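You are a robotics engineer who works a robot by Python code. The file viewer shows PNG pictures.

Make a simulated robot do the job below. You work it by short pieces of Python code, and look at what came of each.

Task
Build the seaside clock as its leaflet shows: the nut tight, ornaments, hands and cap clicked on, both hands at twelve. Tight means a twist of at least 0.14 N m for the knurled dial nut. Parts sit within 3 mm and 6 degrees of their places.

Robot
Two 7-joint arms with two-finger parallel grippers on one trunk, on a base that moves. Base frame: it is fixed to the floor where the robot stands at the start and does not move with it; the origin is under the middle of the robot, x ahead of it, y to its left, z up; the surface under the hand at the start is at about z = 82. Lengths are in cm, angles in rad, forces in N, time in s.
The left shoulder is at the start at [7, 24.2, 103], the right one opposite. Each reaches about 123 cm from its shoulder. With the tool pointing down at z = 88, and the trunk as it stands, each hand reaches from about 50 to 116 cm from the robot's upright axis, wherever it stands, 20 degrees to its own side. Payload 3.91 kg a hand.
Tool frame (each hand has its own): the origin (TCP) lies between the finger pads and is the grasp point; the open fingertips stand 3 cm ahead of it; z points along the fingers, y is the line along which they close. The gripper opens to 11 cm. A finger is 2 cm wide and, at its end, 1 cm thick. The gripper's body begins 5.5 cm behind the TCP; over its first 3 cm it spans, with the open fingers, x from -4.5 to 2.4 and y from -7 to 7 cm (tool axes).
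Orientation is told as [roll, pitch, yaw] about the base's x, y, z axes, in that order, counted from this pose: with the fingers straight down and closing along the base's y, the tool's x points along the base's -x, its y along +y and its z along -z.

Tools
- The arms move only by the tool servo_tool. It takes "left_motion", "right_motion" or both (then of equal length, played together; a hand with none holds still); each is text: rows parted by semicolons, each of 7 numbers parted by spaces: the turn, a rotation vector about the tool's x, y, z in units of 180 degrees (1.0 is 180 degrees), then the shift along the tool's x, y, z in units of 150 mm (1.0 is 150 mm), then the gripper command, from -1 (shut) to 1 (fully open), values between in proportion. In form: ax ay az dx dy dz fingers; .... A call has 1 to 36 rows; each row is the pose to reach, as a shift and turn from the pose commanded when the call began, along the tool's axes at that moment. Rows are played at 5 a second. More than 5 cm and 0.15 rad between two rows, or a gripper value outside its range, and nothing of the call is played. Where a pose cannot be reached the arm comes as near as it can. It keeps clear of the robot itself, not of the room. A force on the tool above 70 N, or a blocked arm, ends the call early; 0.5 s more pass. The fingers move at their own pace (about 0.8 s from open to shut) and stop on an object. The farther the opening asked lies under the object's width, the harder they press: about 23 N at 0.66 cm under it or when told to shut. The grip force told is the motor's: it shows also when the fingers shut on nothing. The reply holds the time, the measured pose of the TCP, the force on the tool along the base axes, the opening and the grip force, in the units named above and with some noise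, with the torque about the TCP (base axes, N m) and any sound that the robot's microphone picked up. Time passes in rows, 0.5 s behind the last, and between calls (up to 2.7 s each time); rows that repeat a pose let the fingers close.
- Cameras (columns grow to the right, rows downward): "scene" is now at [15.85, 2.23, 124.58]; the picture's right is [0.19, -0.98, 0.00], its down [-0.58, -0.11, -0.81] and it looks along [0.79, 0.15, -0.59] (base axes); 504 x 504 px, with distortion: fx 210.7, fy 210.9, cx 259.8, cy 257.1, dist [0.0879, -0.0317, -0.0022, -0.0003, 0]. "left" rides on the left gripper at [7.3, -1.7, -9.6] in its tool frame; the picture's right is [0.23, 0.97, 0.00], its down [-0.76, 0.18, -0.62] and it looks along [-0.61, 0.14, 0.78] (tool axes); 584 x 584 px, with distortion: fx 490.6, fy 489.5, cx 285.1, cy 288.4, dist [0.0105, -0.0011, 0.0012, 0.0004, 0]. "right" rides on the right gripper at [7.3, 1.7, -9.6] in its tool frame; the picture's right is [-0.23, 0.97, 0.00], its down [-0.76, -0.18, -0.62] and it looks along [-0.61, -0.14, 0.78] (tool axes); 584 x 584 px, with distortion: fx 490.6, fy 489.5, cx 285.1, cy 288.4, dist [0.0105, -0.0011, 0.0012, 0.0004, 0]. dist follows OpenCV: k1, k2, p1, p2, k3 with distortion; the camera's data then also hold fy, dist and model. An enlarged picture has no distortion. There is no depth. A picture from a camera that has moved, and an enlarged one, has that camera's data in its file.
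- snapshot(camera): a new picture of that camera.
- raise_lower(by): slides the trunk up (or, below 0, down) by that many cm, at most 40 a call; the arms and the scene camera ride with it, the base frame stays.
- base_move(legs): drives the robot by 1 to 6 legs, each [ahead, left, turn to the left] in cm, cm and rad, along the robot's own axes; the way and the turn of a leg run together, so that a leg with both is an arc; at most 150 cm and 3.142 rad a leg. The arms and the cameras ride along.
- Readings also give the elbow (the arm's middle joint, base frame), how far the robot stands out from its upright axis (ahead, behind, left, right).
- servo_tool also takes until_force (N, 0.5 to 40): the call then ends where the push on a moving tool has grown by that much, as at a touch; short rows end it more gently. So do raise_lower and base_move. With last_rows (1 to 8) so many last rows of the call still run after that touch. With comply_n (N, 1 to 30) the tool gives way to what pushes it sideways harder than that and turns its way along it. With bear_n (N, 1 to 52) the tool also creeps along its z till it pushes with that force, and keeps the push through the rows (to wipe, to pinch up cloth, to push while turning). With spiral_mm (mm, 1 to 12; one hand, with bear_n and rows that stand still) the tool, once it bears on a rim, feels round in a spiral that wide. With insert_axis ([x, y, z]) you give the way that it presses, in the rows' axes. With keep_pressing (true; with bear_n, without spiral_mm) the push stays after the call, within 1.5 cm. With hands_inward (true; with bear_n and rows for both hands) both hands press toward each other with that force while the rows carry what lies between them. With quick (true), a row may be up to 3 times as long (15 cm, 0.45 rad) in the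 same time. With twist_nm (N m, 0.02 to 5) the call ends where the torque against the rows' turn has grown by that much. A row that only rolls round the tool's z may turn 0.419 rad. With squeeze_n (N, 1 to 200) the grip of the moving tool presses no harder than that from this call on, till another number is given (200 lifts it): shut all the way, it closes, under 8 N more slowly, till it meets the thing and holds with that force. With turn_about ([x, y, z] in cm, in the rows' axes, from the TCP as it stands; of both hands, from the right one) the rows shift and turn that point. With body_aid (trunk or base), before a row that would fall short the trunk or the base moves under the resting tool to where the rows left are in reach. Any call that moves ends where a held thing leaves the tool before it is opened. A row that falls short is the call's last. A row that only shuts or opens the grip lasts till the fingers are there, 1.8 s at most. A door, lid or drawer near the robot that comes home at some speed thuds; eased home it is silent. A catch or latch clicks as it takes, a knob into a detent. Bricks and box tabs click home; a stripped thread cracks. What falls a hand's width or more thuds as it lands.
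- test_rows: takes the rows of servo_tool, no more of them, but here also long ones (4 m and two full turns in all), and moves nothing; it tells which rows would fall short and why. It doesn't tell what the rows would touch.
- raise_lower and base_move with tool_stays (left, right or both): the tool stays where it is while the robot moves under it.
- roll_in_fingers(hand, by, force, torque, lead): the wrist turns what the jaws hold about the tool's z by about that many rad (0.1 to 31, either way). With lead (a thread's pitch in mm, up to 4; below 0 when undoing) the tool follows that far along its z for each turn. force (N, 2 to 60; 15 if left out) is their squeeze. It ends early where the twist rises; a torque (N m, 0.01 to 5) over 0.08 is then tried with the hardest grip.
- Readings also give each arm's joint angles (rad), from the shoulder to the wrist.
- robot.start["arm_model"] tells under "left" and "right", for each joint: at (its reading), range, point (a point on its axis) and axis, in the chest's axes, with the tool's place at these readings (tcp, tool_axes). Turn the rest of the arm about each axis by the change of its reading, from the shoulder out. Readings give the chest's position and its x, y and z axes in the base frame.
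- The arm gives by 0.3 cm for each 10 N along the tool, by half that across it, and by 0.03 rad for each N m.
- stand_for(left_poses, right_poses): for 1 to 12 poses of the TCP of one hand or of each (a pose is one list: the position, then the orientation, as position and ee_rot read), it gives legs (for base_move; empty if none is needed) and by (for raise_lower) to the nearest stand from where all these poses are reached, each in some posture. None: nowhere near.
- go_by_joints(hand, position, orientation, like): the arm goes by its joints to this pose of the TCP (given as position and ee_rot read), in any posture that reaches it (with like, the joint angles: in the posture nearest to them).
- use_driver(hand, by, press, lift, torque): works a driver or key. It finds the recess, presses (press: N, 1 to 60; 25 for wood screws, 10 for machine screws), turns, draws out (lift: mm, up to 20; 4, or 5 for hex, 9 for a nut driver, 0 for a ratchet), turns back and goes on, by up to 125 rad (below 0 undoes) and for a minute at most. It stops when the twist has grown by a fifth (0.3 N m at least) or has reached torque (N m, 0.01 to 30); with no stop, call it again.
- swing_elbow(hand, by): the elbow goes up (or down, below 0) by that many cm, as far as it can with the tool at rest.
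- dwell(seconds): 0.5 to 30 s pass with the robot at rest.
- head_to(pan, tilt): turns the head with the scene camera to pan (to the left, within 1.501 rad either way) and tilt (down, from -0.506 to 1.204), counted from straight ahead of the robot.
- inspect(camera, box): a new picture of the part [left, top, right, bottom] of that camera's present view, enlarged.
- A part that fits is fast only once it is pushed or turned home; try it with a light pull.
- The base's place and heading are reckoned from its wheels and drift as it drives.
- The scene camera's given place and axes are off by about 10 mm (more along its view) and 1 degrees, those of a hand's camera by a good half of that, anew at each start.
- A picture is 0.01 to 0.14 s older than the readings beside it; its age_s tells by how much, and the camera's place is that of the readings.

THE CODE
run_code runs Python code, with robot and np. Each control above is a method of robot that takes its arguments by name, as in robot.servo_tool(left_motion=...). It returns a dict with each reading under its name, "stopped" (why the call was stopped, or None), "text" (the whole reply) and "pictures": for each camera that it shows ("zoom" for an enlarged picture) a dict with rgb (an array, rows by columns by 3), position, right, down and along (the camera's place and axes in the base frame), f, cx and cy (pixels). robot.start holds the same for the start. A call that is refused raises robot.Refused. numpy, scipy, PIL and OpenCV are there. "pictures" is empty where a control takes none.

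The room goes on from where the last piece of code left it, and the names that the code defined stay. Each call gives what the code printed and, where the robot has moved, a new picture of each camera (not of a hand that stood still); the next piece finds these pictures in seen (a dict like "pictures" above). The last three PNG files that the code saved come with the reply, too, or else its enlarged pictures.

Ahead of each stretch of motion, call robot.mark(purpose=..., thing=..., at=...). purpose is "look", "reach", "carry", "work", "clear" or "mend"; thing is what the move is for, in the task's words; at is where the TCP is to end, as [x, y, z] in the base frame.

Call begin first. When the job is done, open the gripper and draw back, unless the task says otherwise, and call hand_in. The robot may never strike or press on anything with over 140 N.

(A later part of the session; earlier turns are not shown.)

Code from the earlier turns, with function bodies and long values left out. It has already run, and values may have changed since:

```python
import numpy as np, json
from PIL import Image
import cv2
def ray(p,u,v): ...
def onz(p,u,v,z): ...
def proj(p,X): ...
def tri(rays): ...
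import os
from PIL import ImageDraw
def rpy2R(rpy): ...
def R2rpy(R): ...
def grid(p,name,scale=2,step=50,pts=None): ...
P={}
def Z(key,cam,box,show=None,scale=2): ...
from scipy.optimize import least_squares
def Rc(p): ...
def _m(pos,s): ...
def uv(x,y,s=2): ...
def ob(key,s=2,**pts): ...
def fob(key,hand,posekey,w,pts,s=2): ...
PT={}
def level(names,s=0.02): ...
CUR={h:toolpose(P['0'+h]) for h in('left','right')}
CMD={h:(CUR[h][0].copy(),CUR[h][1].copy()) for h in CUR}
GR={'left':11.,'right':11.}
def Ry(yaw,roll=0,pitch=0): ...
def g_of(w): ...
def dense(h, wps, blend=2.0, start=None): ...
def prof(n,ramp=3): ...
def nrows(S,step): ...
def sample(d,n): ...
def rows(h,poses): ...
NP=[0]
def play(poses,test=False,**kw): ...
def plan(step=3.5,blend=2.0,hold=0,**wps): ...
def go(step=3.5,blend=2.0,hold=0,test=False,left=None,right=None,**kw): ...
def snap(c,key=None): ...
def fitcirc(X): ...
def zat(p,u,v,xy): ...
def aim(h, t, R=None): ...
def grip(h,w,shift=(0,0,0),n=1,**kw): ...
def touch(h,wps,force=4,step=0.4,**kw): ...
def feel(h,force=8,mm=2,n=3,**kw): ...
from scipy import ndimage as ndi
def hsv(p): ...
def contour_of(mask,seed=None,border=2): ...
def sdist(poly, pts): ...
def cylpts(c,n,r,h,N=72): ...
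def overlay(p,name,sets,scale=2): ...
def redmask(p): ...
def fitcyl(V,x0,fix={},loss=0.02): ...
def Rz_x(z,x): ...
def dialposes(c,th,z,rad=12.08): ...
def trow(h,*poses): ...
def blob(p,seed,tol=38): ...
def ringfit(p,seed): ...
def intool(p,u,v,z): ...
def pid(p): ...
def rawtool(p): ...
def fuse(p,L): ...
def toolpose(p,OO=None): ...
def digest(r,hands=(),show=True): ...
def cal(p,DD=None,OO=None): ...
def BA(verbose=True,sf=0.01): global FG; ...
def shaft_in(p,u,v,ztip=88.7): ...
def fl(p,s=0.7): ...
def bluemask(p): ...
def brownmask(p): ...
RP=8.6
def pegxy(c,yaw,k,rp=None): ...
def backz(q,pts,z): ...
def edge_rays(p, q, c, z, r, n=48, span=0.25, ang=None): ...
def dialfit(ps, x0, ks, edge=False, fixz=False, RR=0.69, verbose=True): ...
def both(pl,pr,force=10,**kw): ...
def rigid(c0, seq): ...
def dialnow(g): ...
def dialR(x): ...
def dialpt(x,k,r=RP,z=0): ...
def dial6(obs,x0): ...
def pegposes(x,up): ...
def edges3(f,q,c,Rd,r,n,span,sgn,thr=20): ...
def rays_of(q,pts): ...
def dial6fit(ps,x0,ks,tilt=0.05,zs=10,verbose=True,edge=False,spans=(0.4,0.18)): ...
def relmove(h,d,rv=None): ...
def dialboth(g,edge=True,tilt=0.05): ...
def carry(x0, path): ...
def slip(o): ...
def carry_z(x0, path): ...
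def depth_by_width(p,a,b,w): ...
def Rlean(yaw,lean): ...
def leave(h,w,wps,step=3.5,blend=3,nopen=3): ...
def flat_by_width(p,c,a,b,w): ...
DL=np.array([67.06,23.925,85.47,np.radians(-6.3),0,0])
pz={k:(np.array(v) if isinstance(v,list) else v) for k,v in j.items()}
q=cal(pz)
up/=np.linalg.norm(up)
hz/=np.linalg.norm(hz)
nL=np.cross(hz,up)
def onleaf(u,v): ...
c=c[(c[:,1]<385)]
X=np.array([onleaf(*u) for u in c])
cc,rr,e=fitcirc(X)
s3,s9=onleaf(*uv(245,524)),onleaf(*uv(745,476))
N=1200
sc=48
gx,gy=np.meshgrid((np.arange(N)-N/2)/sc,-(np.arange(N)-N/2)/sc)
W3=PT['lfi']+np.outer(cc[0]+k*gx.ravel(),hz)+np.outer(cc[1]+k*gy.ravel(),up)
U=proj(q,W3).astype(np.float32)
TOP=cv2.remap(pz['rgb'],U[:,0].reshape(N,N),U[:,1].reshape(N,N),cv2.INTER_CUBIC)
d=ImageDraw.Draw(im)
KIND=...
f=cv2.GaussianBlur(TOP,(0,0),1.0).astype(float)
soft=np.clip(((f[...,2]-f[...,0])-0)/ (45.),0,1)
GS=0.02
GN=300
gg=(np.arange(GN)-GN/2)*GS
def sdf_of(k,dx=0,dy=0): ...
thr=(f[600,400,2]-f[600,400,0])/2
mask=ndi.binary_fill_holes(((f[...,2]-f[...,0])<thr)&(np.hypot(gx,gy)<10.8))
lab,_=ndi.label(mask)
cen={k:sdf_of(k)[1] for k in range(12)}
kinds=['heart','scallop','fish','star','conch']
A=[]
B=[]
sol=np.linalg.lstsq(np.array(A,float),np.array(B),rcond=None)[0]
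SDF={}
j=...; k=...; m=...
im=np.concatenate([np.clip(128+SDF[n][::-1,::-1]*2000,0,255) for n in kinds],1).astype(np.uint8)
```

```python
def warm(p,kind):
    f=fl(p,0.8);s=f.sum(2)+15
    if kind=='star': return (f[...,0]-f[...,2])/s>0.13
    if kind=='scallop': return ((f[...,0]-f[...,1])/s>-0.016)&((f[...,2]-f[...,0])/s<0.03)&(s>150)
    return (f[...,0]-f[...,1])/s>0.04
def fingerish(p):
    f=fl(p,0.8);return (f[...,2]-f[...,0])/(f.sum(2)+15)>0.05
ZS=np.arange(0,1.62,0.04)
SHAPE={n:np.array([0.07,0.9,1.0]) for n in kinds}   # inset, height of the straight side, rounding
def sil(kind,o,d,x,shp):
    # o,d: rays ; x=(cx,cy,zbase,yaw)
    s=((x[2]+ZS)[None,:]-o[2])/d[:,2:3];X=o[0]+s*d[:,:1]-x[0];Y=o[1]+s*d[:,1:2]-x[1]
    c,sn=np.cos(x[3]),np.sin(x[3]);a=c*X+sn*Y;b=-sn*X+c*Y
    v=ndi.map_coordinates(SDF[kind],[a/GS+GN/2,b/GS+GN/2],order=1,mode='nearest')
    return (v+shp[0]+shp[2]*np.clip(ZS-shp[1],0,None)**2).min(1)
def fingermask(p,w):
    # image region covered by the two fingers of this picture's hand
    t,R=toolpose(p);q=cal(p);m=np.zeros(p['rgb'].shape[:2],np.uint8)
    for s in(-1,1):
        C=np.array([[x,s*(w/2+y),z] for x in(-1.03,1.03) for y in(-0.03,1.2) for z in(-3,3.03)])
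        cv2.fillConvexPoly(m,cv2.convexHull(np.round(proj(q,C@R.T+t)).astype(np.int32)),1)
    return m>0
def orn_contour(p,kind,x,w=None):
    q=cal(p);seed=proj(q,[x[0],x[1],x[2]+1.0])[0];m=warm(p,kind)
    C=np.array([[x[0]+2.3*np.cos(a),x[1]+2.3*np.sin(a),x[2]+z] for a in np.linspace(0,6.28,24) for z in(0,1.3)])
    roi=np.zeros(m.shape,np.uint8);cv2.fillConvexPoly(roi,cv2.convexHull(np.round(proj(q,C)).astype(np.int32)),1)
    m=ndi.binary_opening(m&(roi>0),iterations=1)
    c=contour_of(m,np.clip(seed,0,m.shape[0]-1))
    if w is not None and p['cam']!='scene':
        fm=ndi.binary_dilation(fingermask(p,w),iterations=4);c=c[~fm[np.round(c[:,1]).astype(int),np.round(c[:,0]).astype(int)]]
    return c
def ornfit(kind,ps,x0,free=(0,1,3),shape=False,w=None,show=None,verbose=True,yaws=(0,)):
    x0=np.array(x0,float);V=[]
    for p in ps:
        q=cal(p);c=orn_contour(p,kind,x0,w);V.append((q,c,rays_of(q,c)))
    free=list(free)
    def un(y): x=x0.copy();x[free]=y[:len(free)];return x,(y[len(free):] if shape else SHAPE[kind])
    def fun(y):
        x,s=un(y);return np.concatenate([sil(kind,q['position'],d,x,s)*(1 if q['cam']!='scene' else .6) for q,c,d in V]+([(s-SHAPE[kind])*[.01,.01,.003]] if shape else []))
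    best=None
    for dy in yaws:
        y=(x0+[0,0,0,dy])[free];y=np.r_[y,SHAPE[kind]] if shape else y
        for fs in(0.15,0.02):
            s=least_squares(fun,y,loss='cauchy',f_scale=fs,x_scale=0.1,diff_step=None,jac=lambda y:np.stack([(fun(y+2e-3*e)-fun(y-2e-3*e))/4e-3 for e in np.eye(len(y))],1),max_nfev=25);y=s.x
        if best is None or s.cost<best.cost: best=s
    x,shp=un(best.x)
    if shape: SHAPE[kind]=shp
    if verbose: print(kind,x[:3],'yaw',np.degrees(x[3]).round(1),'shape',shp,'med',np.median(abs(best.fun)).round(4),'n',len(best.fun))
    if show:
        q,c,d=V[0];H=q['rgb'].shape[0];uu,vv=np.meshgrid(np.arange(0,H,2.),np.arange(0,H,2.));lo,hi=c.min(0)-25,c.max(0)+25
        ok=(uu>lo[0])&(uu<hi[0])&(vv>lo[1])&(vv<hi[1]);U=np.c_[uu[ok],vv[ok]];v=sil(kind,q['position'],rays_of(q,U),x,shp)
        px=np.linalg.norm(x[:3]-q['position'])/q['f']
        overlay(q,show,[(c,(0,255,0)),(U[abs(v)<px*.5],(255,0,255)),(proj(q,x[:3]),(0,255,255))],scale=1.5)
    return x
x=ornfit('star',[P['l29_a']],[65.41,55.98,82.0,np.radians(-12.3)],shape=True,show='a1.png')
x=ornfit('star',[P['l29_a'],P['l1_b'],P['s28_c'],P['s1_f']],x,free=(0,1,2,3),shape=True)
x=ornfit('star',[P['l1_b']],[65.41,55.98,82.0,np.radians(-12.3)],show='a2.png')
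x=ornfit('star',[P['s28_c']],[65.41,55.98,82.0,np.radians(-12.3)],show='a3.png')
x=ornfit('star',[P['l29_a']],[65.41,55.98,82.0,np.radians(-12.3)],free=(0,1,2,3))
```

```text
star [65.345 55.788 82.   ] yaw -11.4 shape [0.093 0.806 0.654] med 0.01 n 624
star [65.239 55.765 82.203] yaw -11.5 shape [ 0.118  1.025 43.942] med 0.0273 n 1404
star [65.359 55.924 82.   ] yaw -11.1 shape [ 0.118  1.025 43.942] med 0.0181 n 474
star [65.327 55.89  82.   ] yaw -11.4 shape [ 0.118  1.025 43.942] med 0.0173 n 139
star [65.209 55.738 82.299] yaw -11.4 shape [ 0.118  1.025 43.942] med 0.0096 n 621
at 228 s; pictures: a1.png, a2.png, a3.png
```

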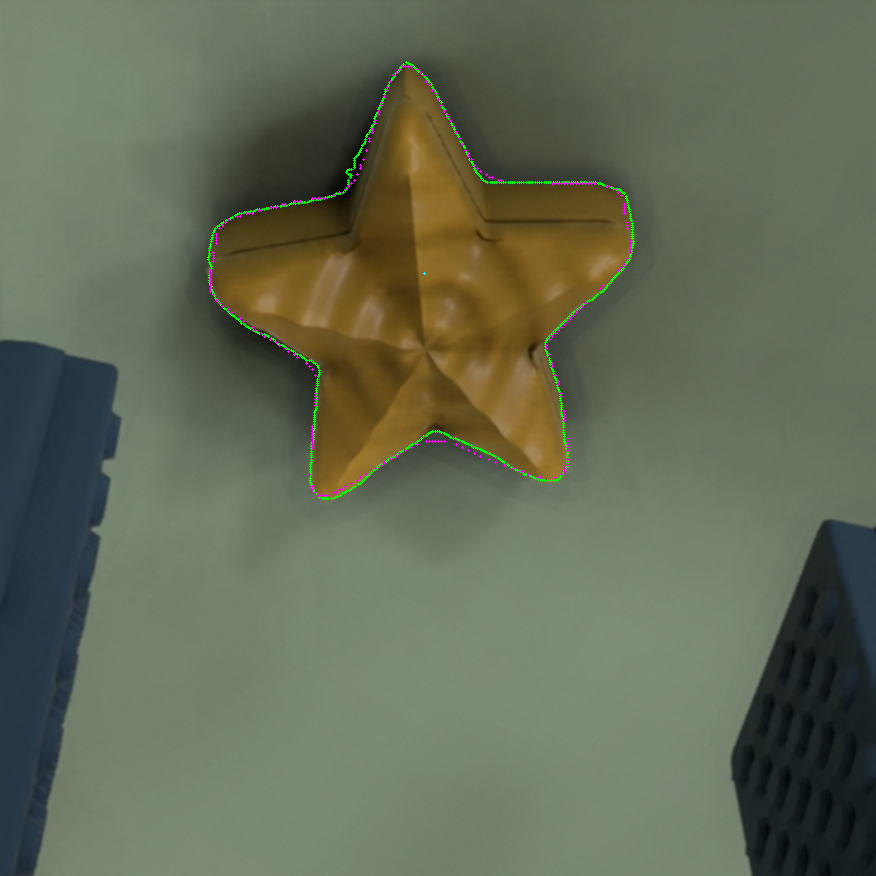

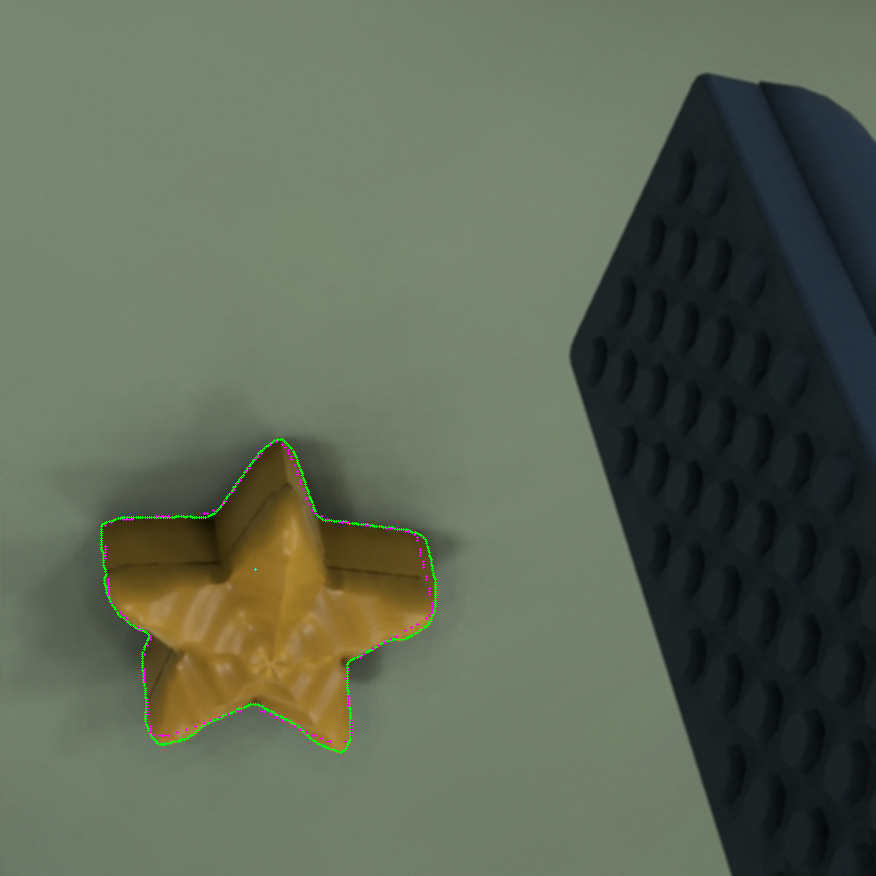

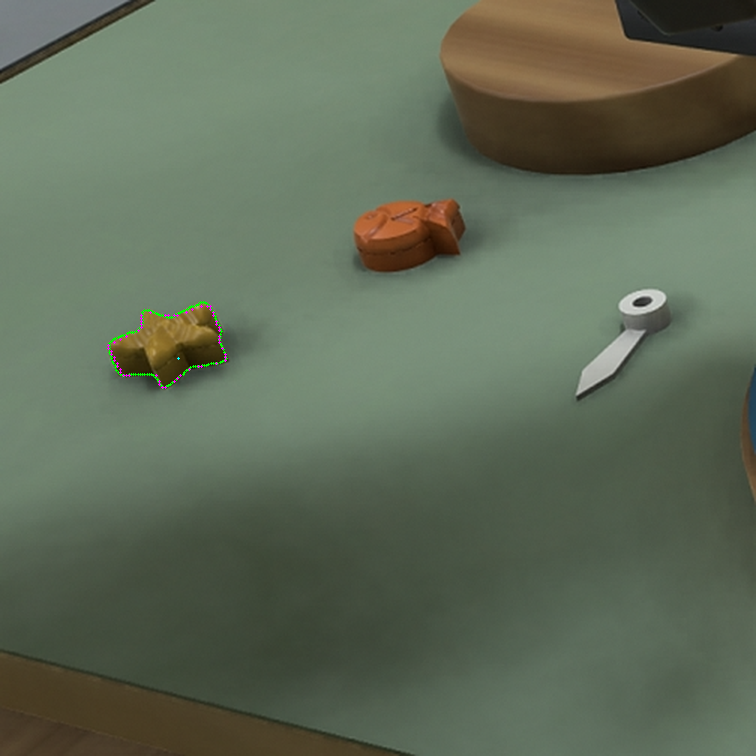

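```python
for n in kinds: SHAPE[n]=np.array([0.09,0.85,0.9])
def bodymask(p):
    # lower part of a hand picture, hidden by the gripper's body (in the camera's own pixel frame)
    H=p['rgb'].shape[0];base=P['0'+p['cam']];uu,vv=np.meshgrid(np.arange(H),np.arange(H))
    if p.get('dist') is None: u=(uu-p['cx'])/p['f']*base['f']+base['cx'];v=(vv-p['cy'])/p['f']*base['f']+base['cy']
    else: u,v=uu,vv
    return v>((316+u*0.16) if p['cam']=='left' else (440-u*0.147))-14
TS=0.02;TN=800;tg_=(np.arange(TN)-TN/2)*TS;TA,TB=np.meshgrid(tg_,tg_,indexing='ij')
stack=[]
for key,w,g in(('32right',2.37,0),('33right',2.37,0),('34right',2.37,0),('41right',3.44,0),('42right',3.78,1),('43right',3.5,1),('45right',3.57,1),('40right',2.27,0)):
    p=P[key];x=dial6fit([p],DL if g else [67.1,23.8,85.47,np.radians(-5.2),0,0],range(12),tilt=0.005,edge=True,verbose=False)
    Wd=x[:3]+np.c_[TA.ravel(),TB.ravel(),np.zeros(TN*TN)]@dialR(x).T;U=proj(cal(p),Wd).astype(np.float32)
    f=p['rgb'].astype(np.float32);rm=lambda im,b=0: cv2.remap(im,U[:,0].reshape(TN,TN),U[:,1].reshape(TN,TN),cv2.INTER_LINEAR,borderValue=b)
    red=rm(f[...,0].copy());bad=rm((ndi.binary_dilation(fingermask(p,w+.6),iterations=16)|bodymask(p)).astype(np.float32),1)>0.01
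    lo=ndi.uniform_filter(ndi.minimum_filter(red,41),21);hi=ndi.maximum_filter(ndi.gaussian_filter(red,1.5),61)
    v=(red-lo)/np.maximum(hi-lo,70);v[ndi.binary_dilation(bad,iterations=12)]=np.nan;stack.append(v)
T=np.nanmedian(stack,0);rad=np.hypot(TA,TB);T[(rad<4.8)|(rad>7.3)]=0;T=np.nan_to_num(T);T=ndi.gaussian_filter(T,0.8)
Image.fromarray((np.clip(T,0,1)*255).astype(np.uint8)[::-1,::-1]).save('a1.png')
cs,_=cv2.findContours((T>0.5).astype(np.uint8),cv2.RETR_LIST,cv2.CHAIN_APPROX_NONE)
gA,gB=np.gradient(ndi.gaussian_filter(T,1.2));NUM=[]
for c in cs:
    if len(c)<25: continue
    for j,i in c[::5,0,:]:
        n=np.array([gA[i,j],gB[i,j]]);g=np.linalg.norm(n);n/=g
        NUM.append([*(np.array([tg_[i],tg_[j]])-n*(T[i,j]-.5)/max(g,.1)*TS),*n])
NUM=np.array(NUM);print(NUM.shape)
```

```text
code82:17: RuntimeWarning: All-NaN slice encountered
  T=np.nanmedian(stack,0);rad=np.hypot(TA,TB);T[(rad<4.8)|(rad>7.3)]=0;T=np.nan_to_num(T);T=ndi.gaussian_filter(T,0.8)
(624, 4)
at 228 s; pictures: a1.png
```

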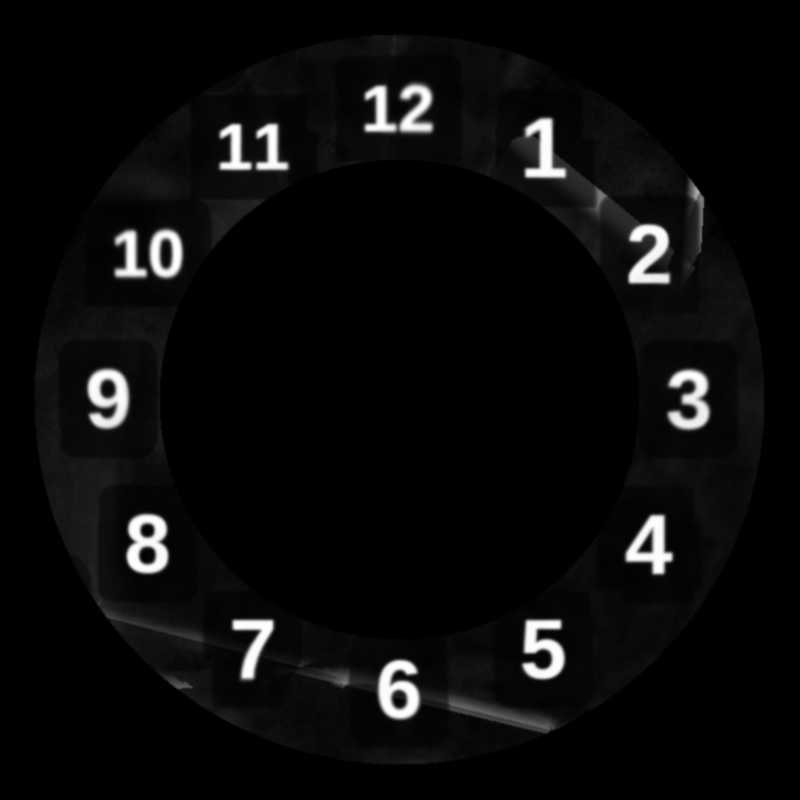

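```python
ang=np.round(np.arctan2(NUM[:,1],NUM[:,0])/np.radians(30))*np.radians(30)
NUM=NUM[np.hypot(NUM[:,0]-5.8*np.cos(ang),NUM[:,1]-5.8*np.sin(ang))<0.95];print(NUM.shape)
COV=set()
def locate(p,x0=None,w=None,verbose=True):
    x0=np.array(DL if x0 is None else x0,float);x=x0.copy();q=cal(p);f=fl(p,0.6);H=f.shape[0];red=f[...,0]
    bad=np.zeros((H,H),bool)
    if p['cam']!='scene': bad=bodymask(p)|ndi.binary_dilation(fingermask(p,(3.3 if w is None else w)+.1),iterations=6)
    def vis(U):
        ok=(U.min(1)>4)&(U.max(1)<H-5);i=np.clip(np.round(U).astype(int),0,H-1);return ok&~bad[i[:,1],i[:,0]]
    def w3(x,ab): return x[:3]+np.c_[ab,np.zeros(len(ab))]@dialR(x).T
    smp=lambda U: ndi.map_coordinates(red,[U[:,1],U[:,0]],order=1)
    ok=vis(proj(q,w3(x,NUM[:,:2])));Nn=NUM[ok]
    if len(Nn)>25:
        best=None
        for dx in np.arange(-.4,.41,.05):
            for dy in np.arange(-.4,.41,.05):
                y=x+[dx,dy,0,0,0,0];s=np.clip(smp(proj(q,w3(y,Nn[:,:2]+.07*Nn[:,2:])))-smp(proj(q,w3(y,Nn[:,:2]-.07*Nn[:,2:]))),-60,60).sum()
                if best is None or s>best[0]: best=(s,y)
        x=best[1]
    for it,span in enumerate((0.12,0.08,0.07)):
        Rd=dialR(x);dat=[]
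        ss=np.linspace(-span,span,21);U=np.stack([proj(q,w3(x,Nn[:,:2]+s*Nn[:,2:])) for s in ss],1) if len(Nn) else np.zeros((0,21,2))
        dn=None
        if len(Nn):
            v=smp(U.reshape(-1,2)).reshape(-1,21);g=np.clip(np.gradient(v,axis=1),0,None)**2;good=(v[:,-2:].mean(1)-v[:,:2].mean(1))>35
            jj=(g*np.arange(21)).sum(1)/np.maximum(g.sum(1),1e-6);E=U[:,0]+(U[:,-1]-U[:,0])*(jj/20)[:,None]
            if good.sum()>10: dn=(Nn[good],rays_of(q,E[good]))
        for k in range(12):
            if k in COV: continue
            e=edges3(f,q,dialpt(x,k),Rd,0.7,48,0.2,1)
            if len(e): e=e[vis(e)]
            if len(e)>=12: dat.append((k,rays_of(q,e)))
        e=edges3(f,q,x[:3],Rd,11.77,240,0.13,-1)
        if len(e): e=e[vis(e)]
        if len(e)>10: dat.append((None,rays_of(q,e)))
        o=q['position']
        def fun(y):
            R_=dialR(y);n=R_[:,2];r=[]
            pl=lambda d:((o+d*(((y[:3]-o)@n)/(d@n))[:,None])-y[:3])@R_[:,:2]
            if dn is not None: r.append(((pl(dn[1])-dn[0][:,:2])*dn[0][:,2:]).sum(1))
            for k,d in dat:
                if k is None: r.append((np.linalg.norm(pl(d),axis=1)-11.77)*.4)
                else: a=-np.radians(30*k);r.append(np.linalg.norm(pl(d)-RP*np.array([np.cos(a),np.sin(a)]),axis=1)-0.7)
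            return np.r_[np.concatenate(r),(y[4:6]-x0[4:6])*0.03/0.003,(y[2]-x0[2])*0.03/0.15]
        def rho(z):
            m=np.arange(len(z))<len(z)-3
            return np.stack([np.where(m,np.log1p(z),z),np.where(m,1/(1+z),1),np.where(m,-1/(1+z)**2,0)])
        s=least_squares(fun,x,loss=rho,f_scale=0.02 if it else 0.05);x=s.x
    if verbose: print('dial',x[:3],'yaw',np.degrees(x[3]).round(2),'tilt',x[4:],'med',np.median(abs(s.fun)).round(4),'num',0 if dn is None else len(dn[0]),[(k,len(d)) for k,d in dat])
    return x
x=locate(P['45right'],w=3.57);COV=set(range(12));x=locate(P['45right'],w=3.57);x=locate(P['28left'],[67.1,23.7,85.47,np.radians(-5.4),0,0],w=.5);COV=set()
ORN={}
init=dict(star2=('star',94.2,36.9),star3=('star',52,-2),heart=('heart',61.7,-7.5),sc1=('scallop',52,-8),sc2=('scallop',47.3,-21.5),sc3=('scallop',63.5,-24.3),sc4=('scallop',79.7,-15.9),conch1=('conch',57,8.8),conch2=('conch',75,-26.7),fish1=('fish',72,52.8),fish2=('fish',88.6,-18.5))
px=dict(star2=(212,223),star3=(304,314),heart=(325,288),sc1=(330,317),sc2=(404,347),sc3=(392,292),sc4=(347,254),conch1=(262,292),conch2=(389,266),fish1=(146,247),fish2=(354,240))
sc_now=snap('scene');tiles=[]
for n,(kind,_,_) in init.items():
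    X=onz(cal(P['0scene']),*px[n],82.6);u=proj(sc_now,X)[0];u=proj(cal(sc_now),X)[0]
    p=Z('s45_'+n,'scene',[int(u[0])-21,int(u[1])-21,int(u[0])+21,int(u[1])+21])
    print(n,end=' ');ORN[n]=(kind,ornfit(kind,[p],[X[0],X[1],82.0,-.1],yaws=np.radians([0,25,-25] if kind=='star' else [0,40,-40,-90]),show='t.png'))
    im=Image.open('t.png');tiles.append(np.array(im.crop((178,178,578,578))))
tiles.append(tiles[0]*0);Image.fromarray(np.concatenate([np.concatenate(tiles[i*4:i*4+4],1) for i in range(3)],0)).save('a1.png');os.remove('t.png')
```

```text
(624, 4)
dial [67.083 23.918 85.449] yaw -6.37 tilt [-0.002  0.001] med 0.0052 num 452 [(0, 26), (1, 48), (5, 47), (6, 39), (7, 15), (11, 22), (None, 19)]
dial [67.083 23.917 85.446] yaw -6.36 tilt [-0.002  0.001] med 0.0048 num 452 [(None, 19)]
dial [67.089 23.643 85.49 ] yaw -5.36 tilt [-0.001 -0.001] med 0.0032 num 289 [(None, 27)]
star2 numpy/_core/fromnumeric.py:3860: RuntimeWarning: Mean of empty slice.
  return _methods._mean(a, axis=axis, dtype=dtype,
numpy/_core/_methods.py:144: RuntimeWarning: invalid value encountered in scalar divide
  ret = ret.dtype.type(ret / rcount)
star [94.831 37.494 82.   ] yaw -5.7 shape [0.09 0.85 0.9 ] med nan n 0
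Traceback (most recent call last):
  File "code83", line 59, in <module>
    print(n,end=' ');ORN[n]=(kind,ornfit(kind,[p],[X[0],X[1],82.0,-.1],yaws=np.radians([0,25,-25] if kind=='star' else [0,40,-40,-90]),show='t.png'))
                                  ~~~~~~^^^^^^^^^^^^^^^^^^^^^^^^^^^^^^^^^^^^^^^^^^^^^^^^^^^^^^^^^^^^^^^^^^^^^^^^^^^^^^^^^^^^^^^^^^^^^^^^^^^^^^^^^^^^
  File "code81", line 50, in ornfit
    q,c,d=V[0];H=q['rgb'].shape[0];uu,vv=np.meshgrid(np.arange(0,H,2.),np.arange(0,H,2.));lo,hi=c.min(0)-25,c.max(0)+25
                                                                                                ~~~~~^^^
ValueError: zero-size array to reduction operation minimum which has no identity
at 228 s; pictures: 306_zoom.png
```

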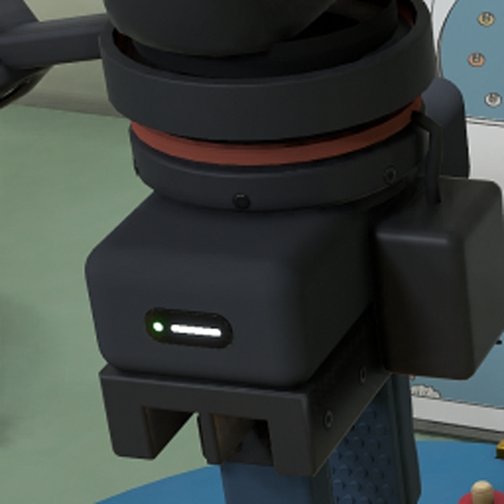

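```python
tiles=[]
for n,(kind,_,_) in init.items():
    X=onz(cal(P['0scene']),*px[n],82.6);u=proj(cal(sc_now),X)[0]
    p=P['s29_a'] if n=='star2' else Z('s45_'+n,'scene',[int(u[0])-21,int(u[1])-21,int(u[0])+21,int(u[1])+21])
    print(n,end=' ');ORN[n]=(kind,ornfit(kind,[p],[X[0],X[1],82.0,-.1],yaws=np.radians([0,25,-25] if kind=='star' else [0,40,-40,-90]),show='t.png'))
    im=Image.open('t.png');u=proj(cal(p),ORN[n][1][:3]+[0,0,.6])[0]*1.5;tiles.append(np.array(im.crop((int(u[0])-100,int(u[1])-100,int(u[0])+100,int(u[1])+100)).resize((400,400),Image.LANCZOS)))
tiles.append(tiles[0]*0);Image.fromarray(np.concatenate([np.concatenate(tiles[i*4:i*4+4],1) for i in range(3)],0)).save('a1.png');os.remove('t.png')
```

```text
star2 star [94.685 37.181 82.   ] yaw -43.8 shape [0.09 0.85 0.9 ] med 0.0237 n 66
star3 star [51.949 -1.759 82.   ] yaw -25.7 shape [0.09 0.85 0.9 ] med 0.0086 n 351
heart heart [61.397 -7.033 82.   ] yaw -29.0 shape [0.09 0.85 0.9 ] med 0.0051 n 285
sc1 scallop [52.063 -7.646 82.   ] yaw -8.3 shape [0.09 0.85 0.9 ] med 0.0266 n 360
sc2 scallop [ 47.107 -21.15   82.   ] yaw 0.5 shape [0.09 0.85 0.9 ] med 0.0212 n 441
sc3 scallop [ 63.17  -23.581  82.   ] yaw -57.5 shape [0.09 0.85 0.9 ] med 0.0201 n 313
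sc4 scallop [ 80.014 -15.585  82.   ] yaw 16.6 shape [0.09 0.85 0.9 ] med 0.0224 n 225
conch1 conch [57.462  9.365 82.   ] yaw -109.3 shape [0.09 0.85 0.9 ] med 0.0088 n 257
conch2 conch [ 74.818 -26.139  82.   ] yaw -21.4 shape [0.09 0.85 0.9 ] med 0.0099 n 253
fish1 fish [72.293 52.504 82.   ] yaw 28.4 shape [0.09 0.85 0.9 ] med 0.0105 n 226
fish2 fish [ 88.95  -18.942  82.   ] yaw 23.7 shape [0.09 0.85 0.9 ] med 0.0158 n 210
at 228 s; pictures: a1.png
```

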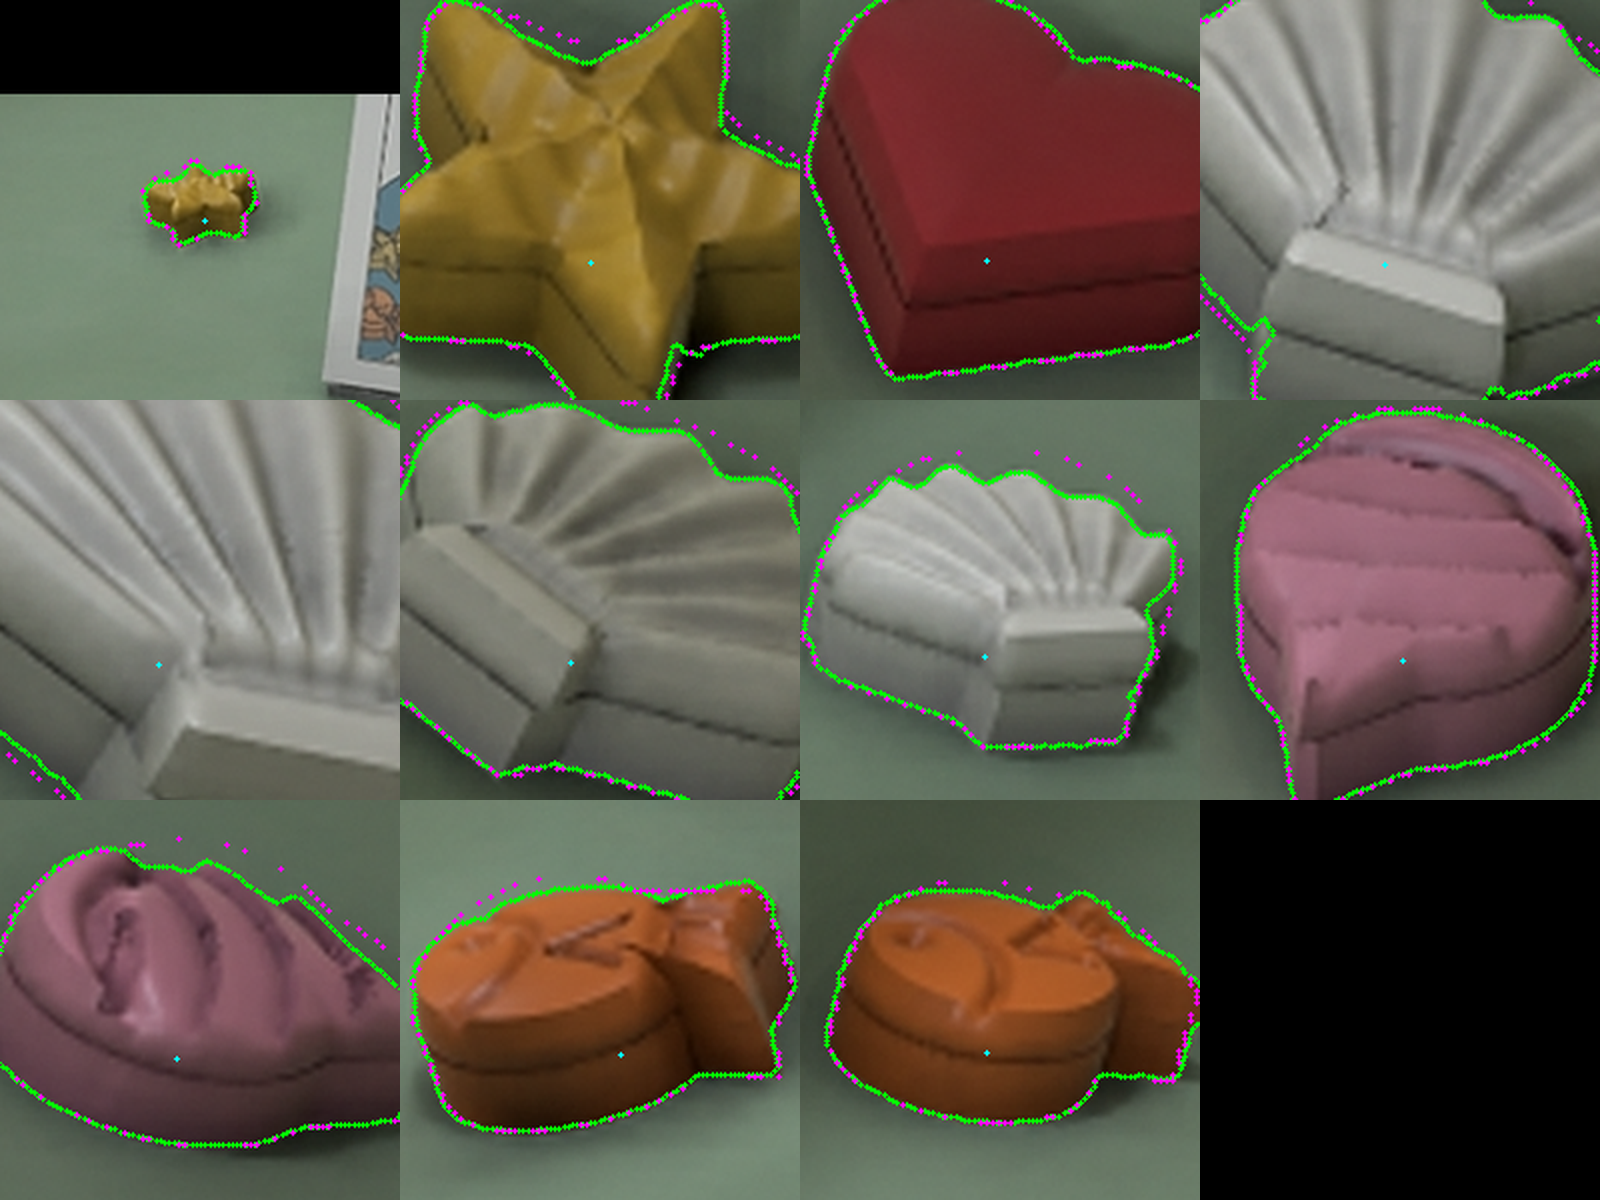

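```python
GRP={'star':(np.radians(18),np.array([0.048,-0.147]))}
def Rz2(a): return np.array([[np.cos(a),-np.sin(a)],[np.sin(a),np.cos(a)]])
def gpose(x,rel,gp,hh):
    return np.r_[x[:2]+Rz2(x[3])@gp,x[2]+3+hh],Ry(x[3]+rel)
def handfit(h,kind,x0,w=None,show='a1.png',**kw):
    p=Z('%s%d_o'%(h[0],NP[0]),h,[195,110,395,310]);return ornfit(kind,[p],x0,w=w,show=show,**kw)
def pad(ps,n,front=False):
    return ([ps[0]]*(n-len(ps))+ps) if front else ps+[ps[-1]]*(n-len(ps))
def path(h,wps,step=3.8,blend=3):
    d=dense(h,wps,blend);return sample(d,nrows(d[0][-1],step))
CMD['right']=(CUR['right'][0].copy(),CUR['right'][1].copy());GR['right']=3.55
xL=handfit('left','star',[65.35,55.8,82.0,np.radians(-11.4)],w=4.43)
a,Ra=aim('left',*gpose(xL,*GRP['star'],0.25))
xR=ORN['star3'][1];b,Rb=aim('right',*gpose(xR,*GRP['star'],1.2));c=CMD['right'][0]
pr=path('right',[(c+[0,0,6],),(b+[1,1.5,5],Rb,4.4),(b,)])
pl=path('left',[(a+[0,0,1.6],Ra,4.0),(a,)],step=0.8,blend=.7);pl=[(CMD['left'][0],CMD['left'][1],4.4)]*(len(pr)-len(pl))+pl
play(dict(left=pl,right=pr),test=True)
robot.mark(purpose='reach',thing='star',at=gpose(xL,*GRP['star'],0.25)[0].tolist())
r=play(dict(left=pl,right=pr))
xL=handfit('left','star',xL,w=4.0,show='a1.png');xR=handfit('right','star',xR,w=4.4,show='a2.png')
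for h,x in(('left',xL),('right',xR)):
    t,R=CUR[h];g,Rg=gpose(x,*GRP['star'],0.25);print(h,R.T@(g-t),np.degrees(R2rpy(Rg)[2]-R2rpy(R)[2]))
Z('s46_a','scene',[200,235,242,277],'a3.png')
```

```text
star [65.348 55.789 82.   ] yaw -11.4 shape [0.09 0.85 0.9 ] med 0.0119 n 555
every row is in reach
#46 t=231.4 stopped=None
   left tcp [65.257 55.857 85.144] [ 0.003 -0.003  0.112] | cmd [64.976 55.529 85.084] F [0.7, -0.5, 0.5] T [0.02, -0.01, -0.02] w 4.05 gf 0.1 
      q [1.466, 1.408, -1.403, 1.93, 1.566, -1.628, 0.634]
   right tcp [51.96  -1.955 86.069] [ 0.001 -0.004 -0.134] | cmd [51.929 -1.912 86.2  ] F [-0.9, -0.4, 1.0] T [0.01, -0.02, 0.04] w 4.38 gf 0.0 
      q [1.635, 0.611, -1.562, 2.302, -1.511, 1.566, -1.316]
star [65.284 55.911 82.   ] yaw -11.5 shape [0.09 0.85 0.9 ] med 0.0185 n 631
star [52.083 -1.764 82.   ] yaw -25.5 shape [0.09 0.85 0.9 ] med 0.0134 n 625
left [-0.033 -0.103 -0.107] 0.06656109221452744
right [-0.093  0.049  0.82 ] 0.18716484763857613
at 231 s; pictures: scene, right, left, a1.png, a2.png, a3.png
```

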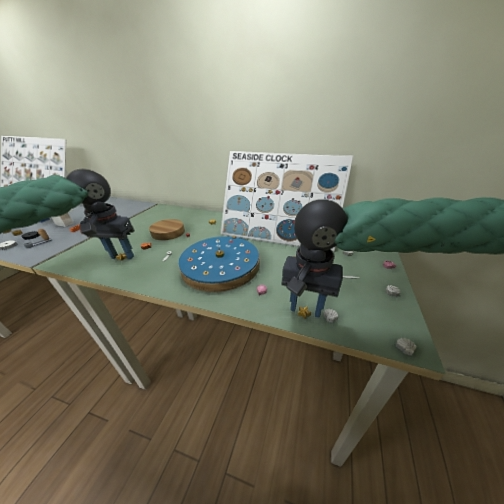

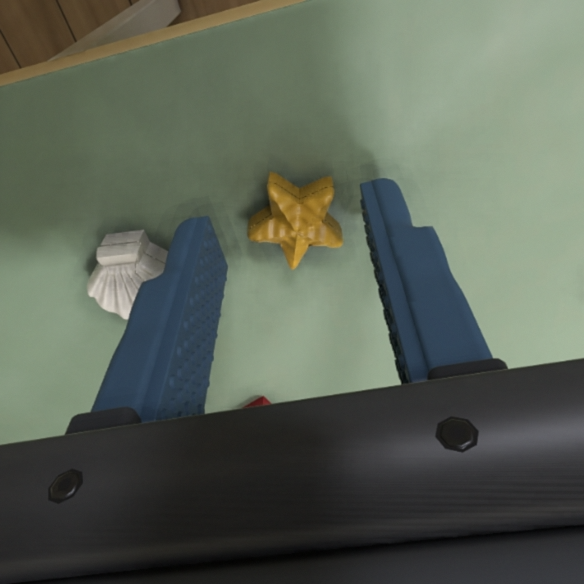

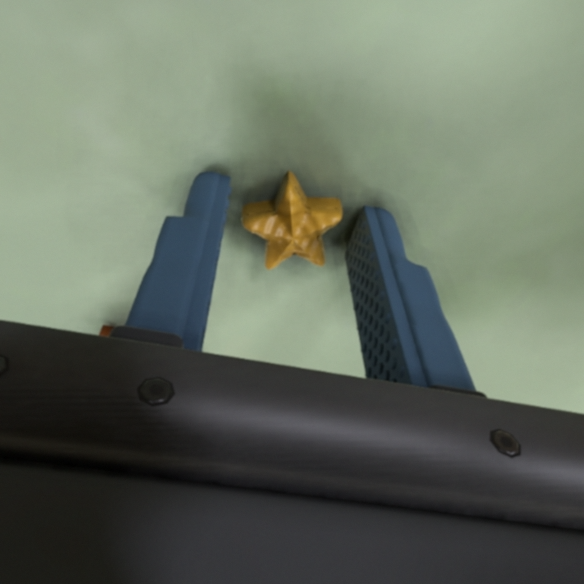

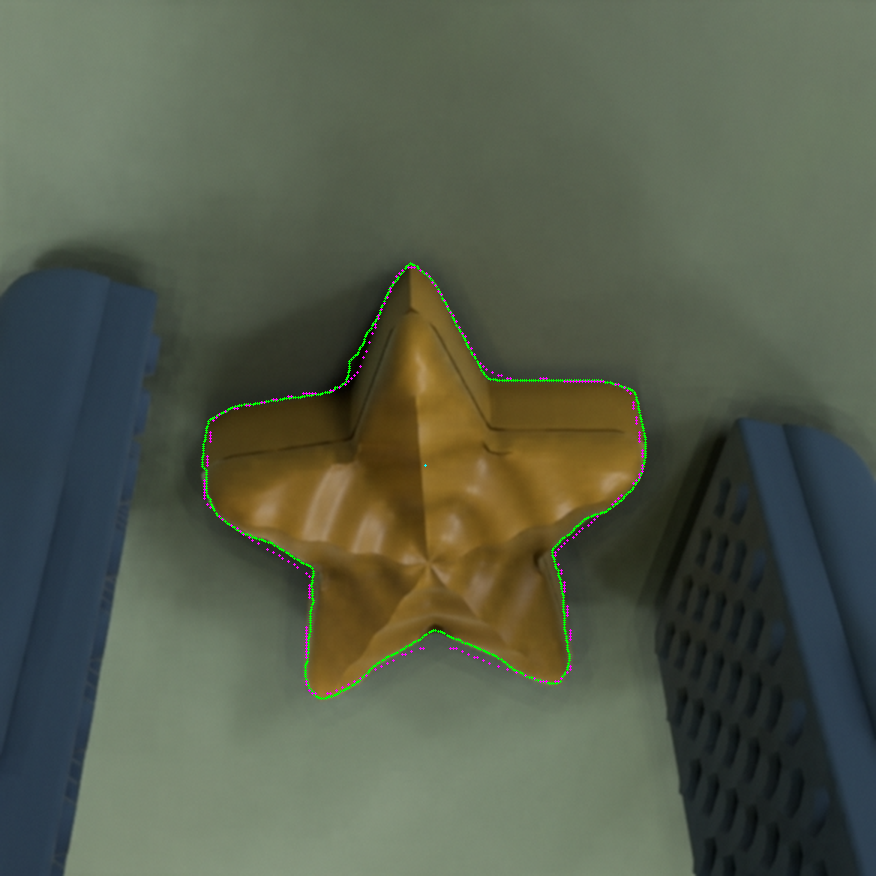

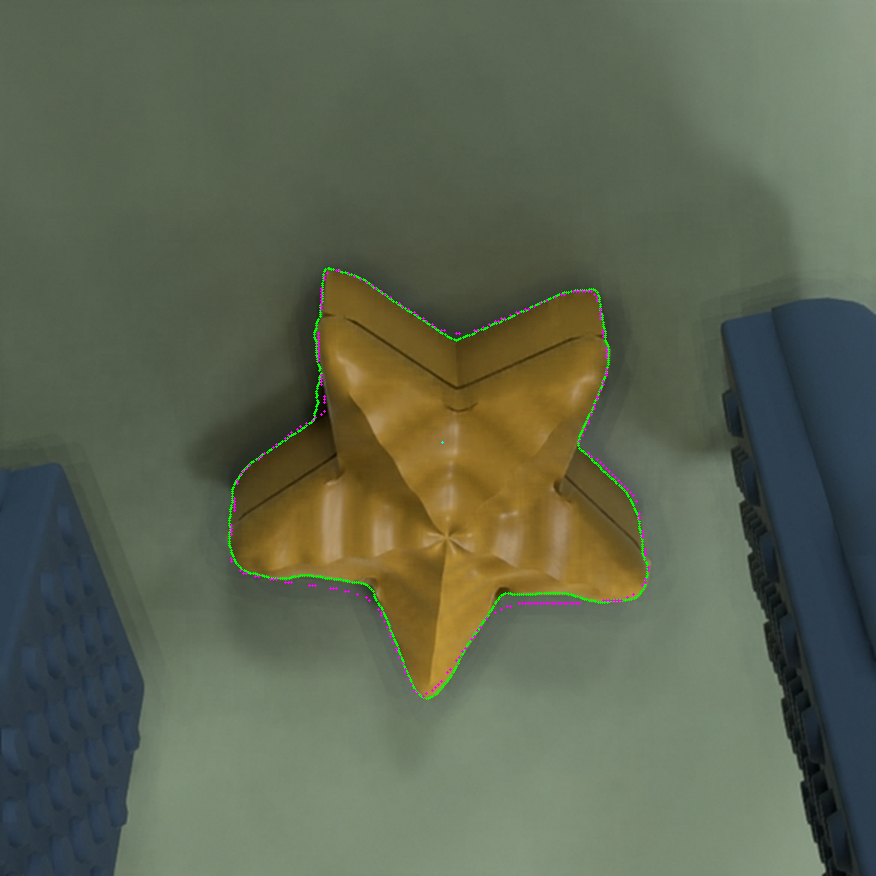

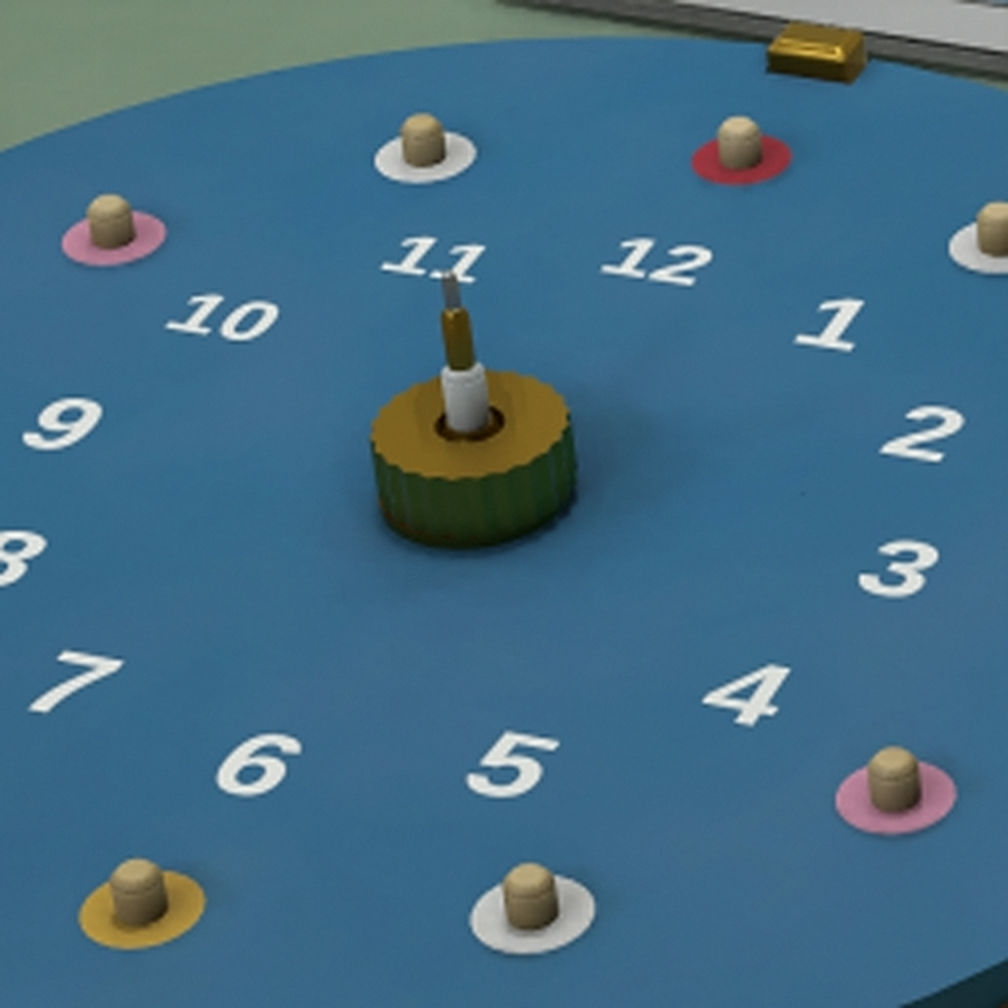

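```python
import inspect as _ins
from PIL import Image
s=snap('scene','s46');Image.fromarray(s['rgb']).resize((1008,1008),Image.LANCZOS).save('a1.png')
xL=handfit('left','star',xL,w=4.0,show='a2.png')
xR=handfit('right','star',xR,w=4.4,show='a3.png')
print(KIND.keys(),SHAPE,GRP)
```

```text
star [65.284 55.912 82.   ] yaw -11.5 shape [0.09 0.85 0.9 ] med 0.0187 n 630
star [52.083 -1.764 82.   ] yaw -25.5 shape [0.09 0.85 0.9 ] med 0.0136 n 624
dict_keys([0, 1, 2, 3, 4, 5, 6, 7, 8, 9, 10, 11]) {'heart': array([0.09, 0.85, 0.9 ]), 'scallop': array([0.09, 0.85, 0.9 ]), 'fish': array([0.09, 0.85, 0.9 ]), 'star': array([0.09, 0.85, 0.9 ]), 'conch': array([0.09, 0.85, 0.9 ])} {'star': (np.float64(0.3141592653589793), array([ 0.048, -0.147]))}
at 231 s; pictures: a1.png, a2.png, a3.png
```

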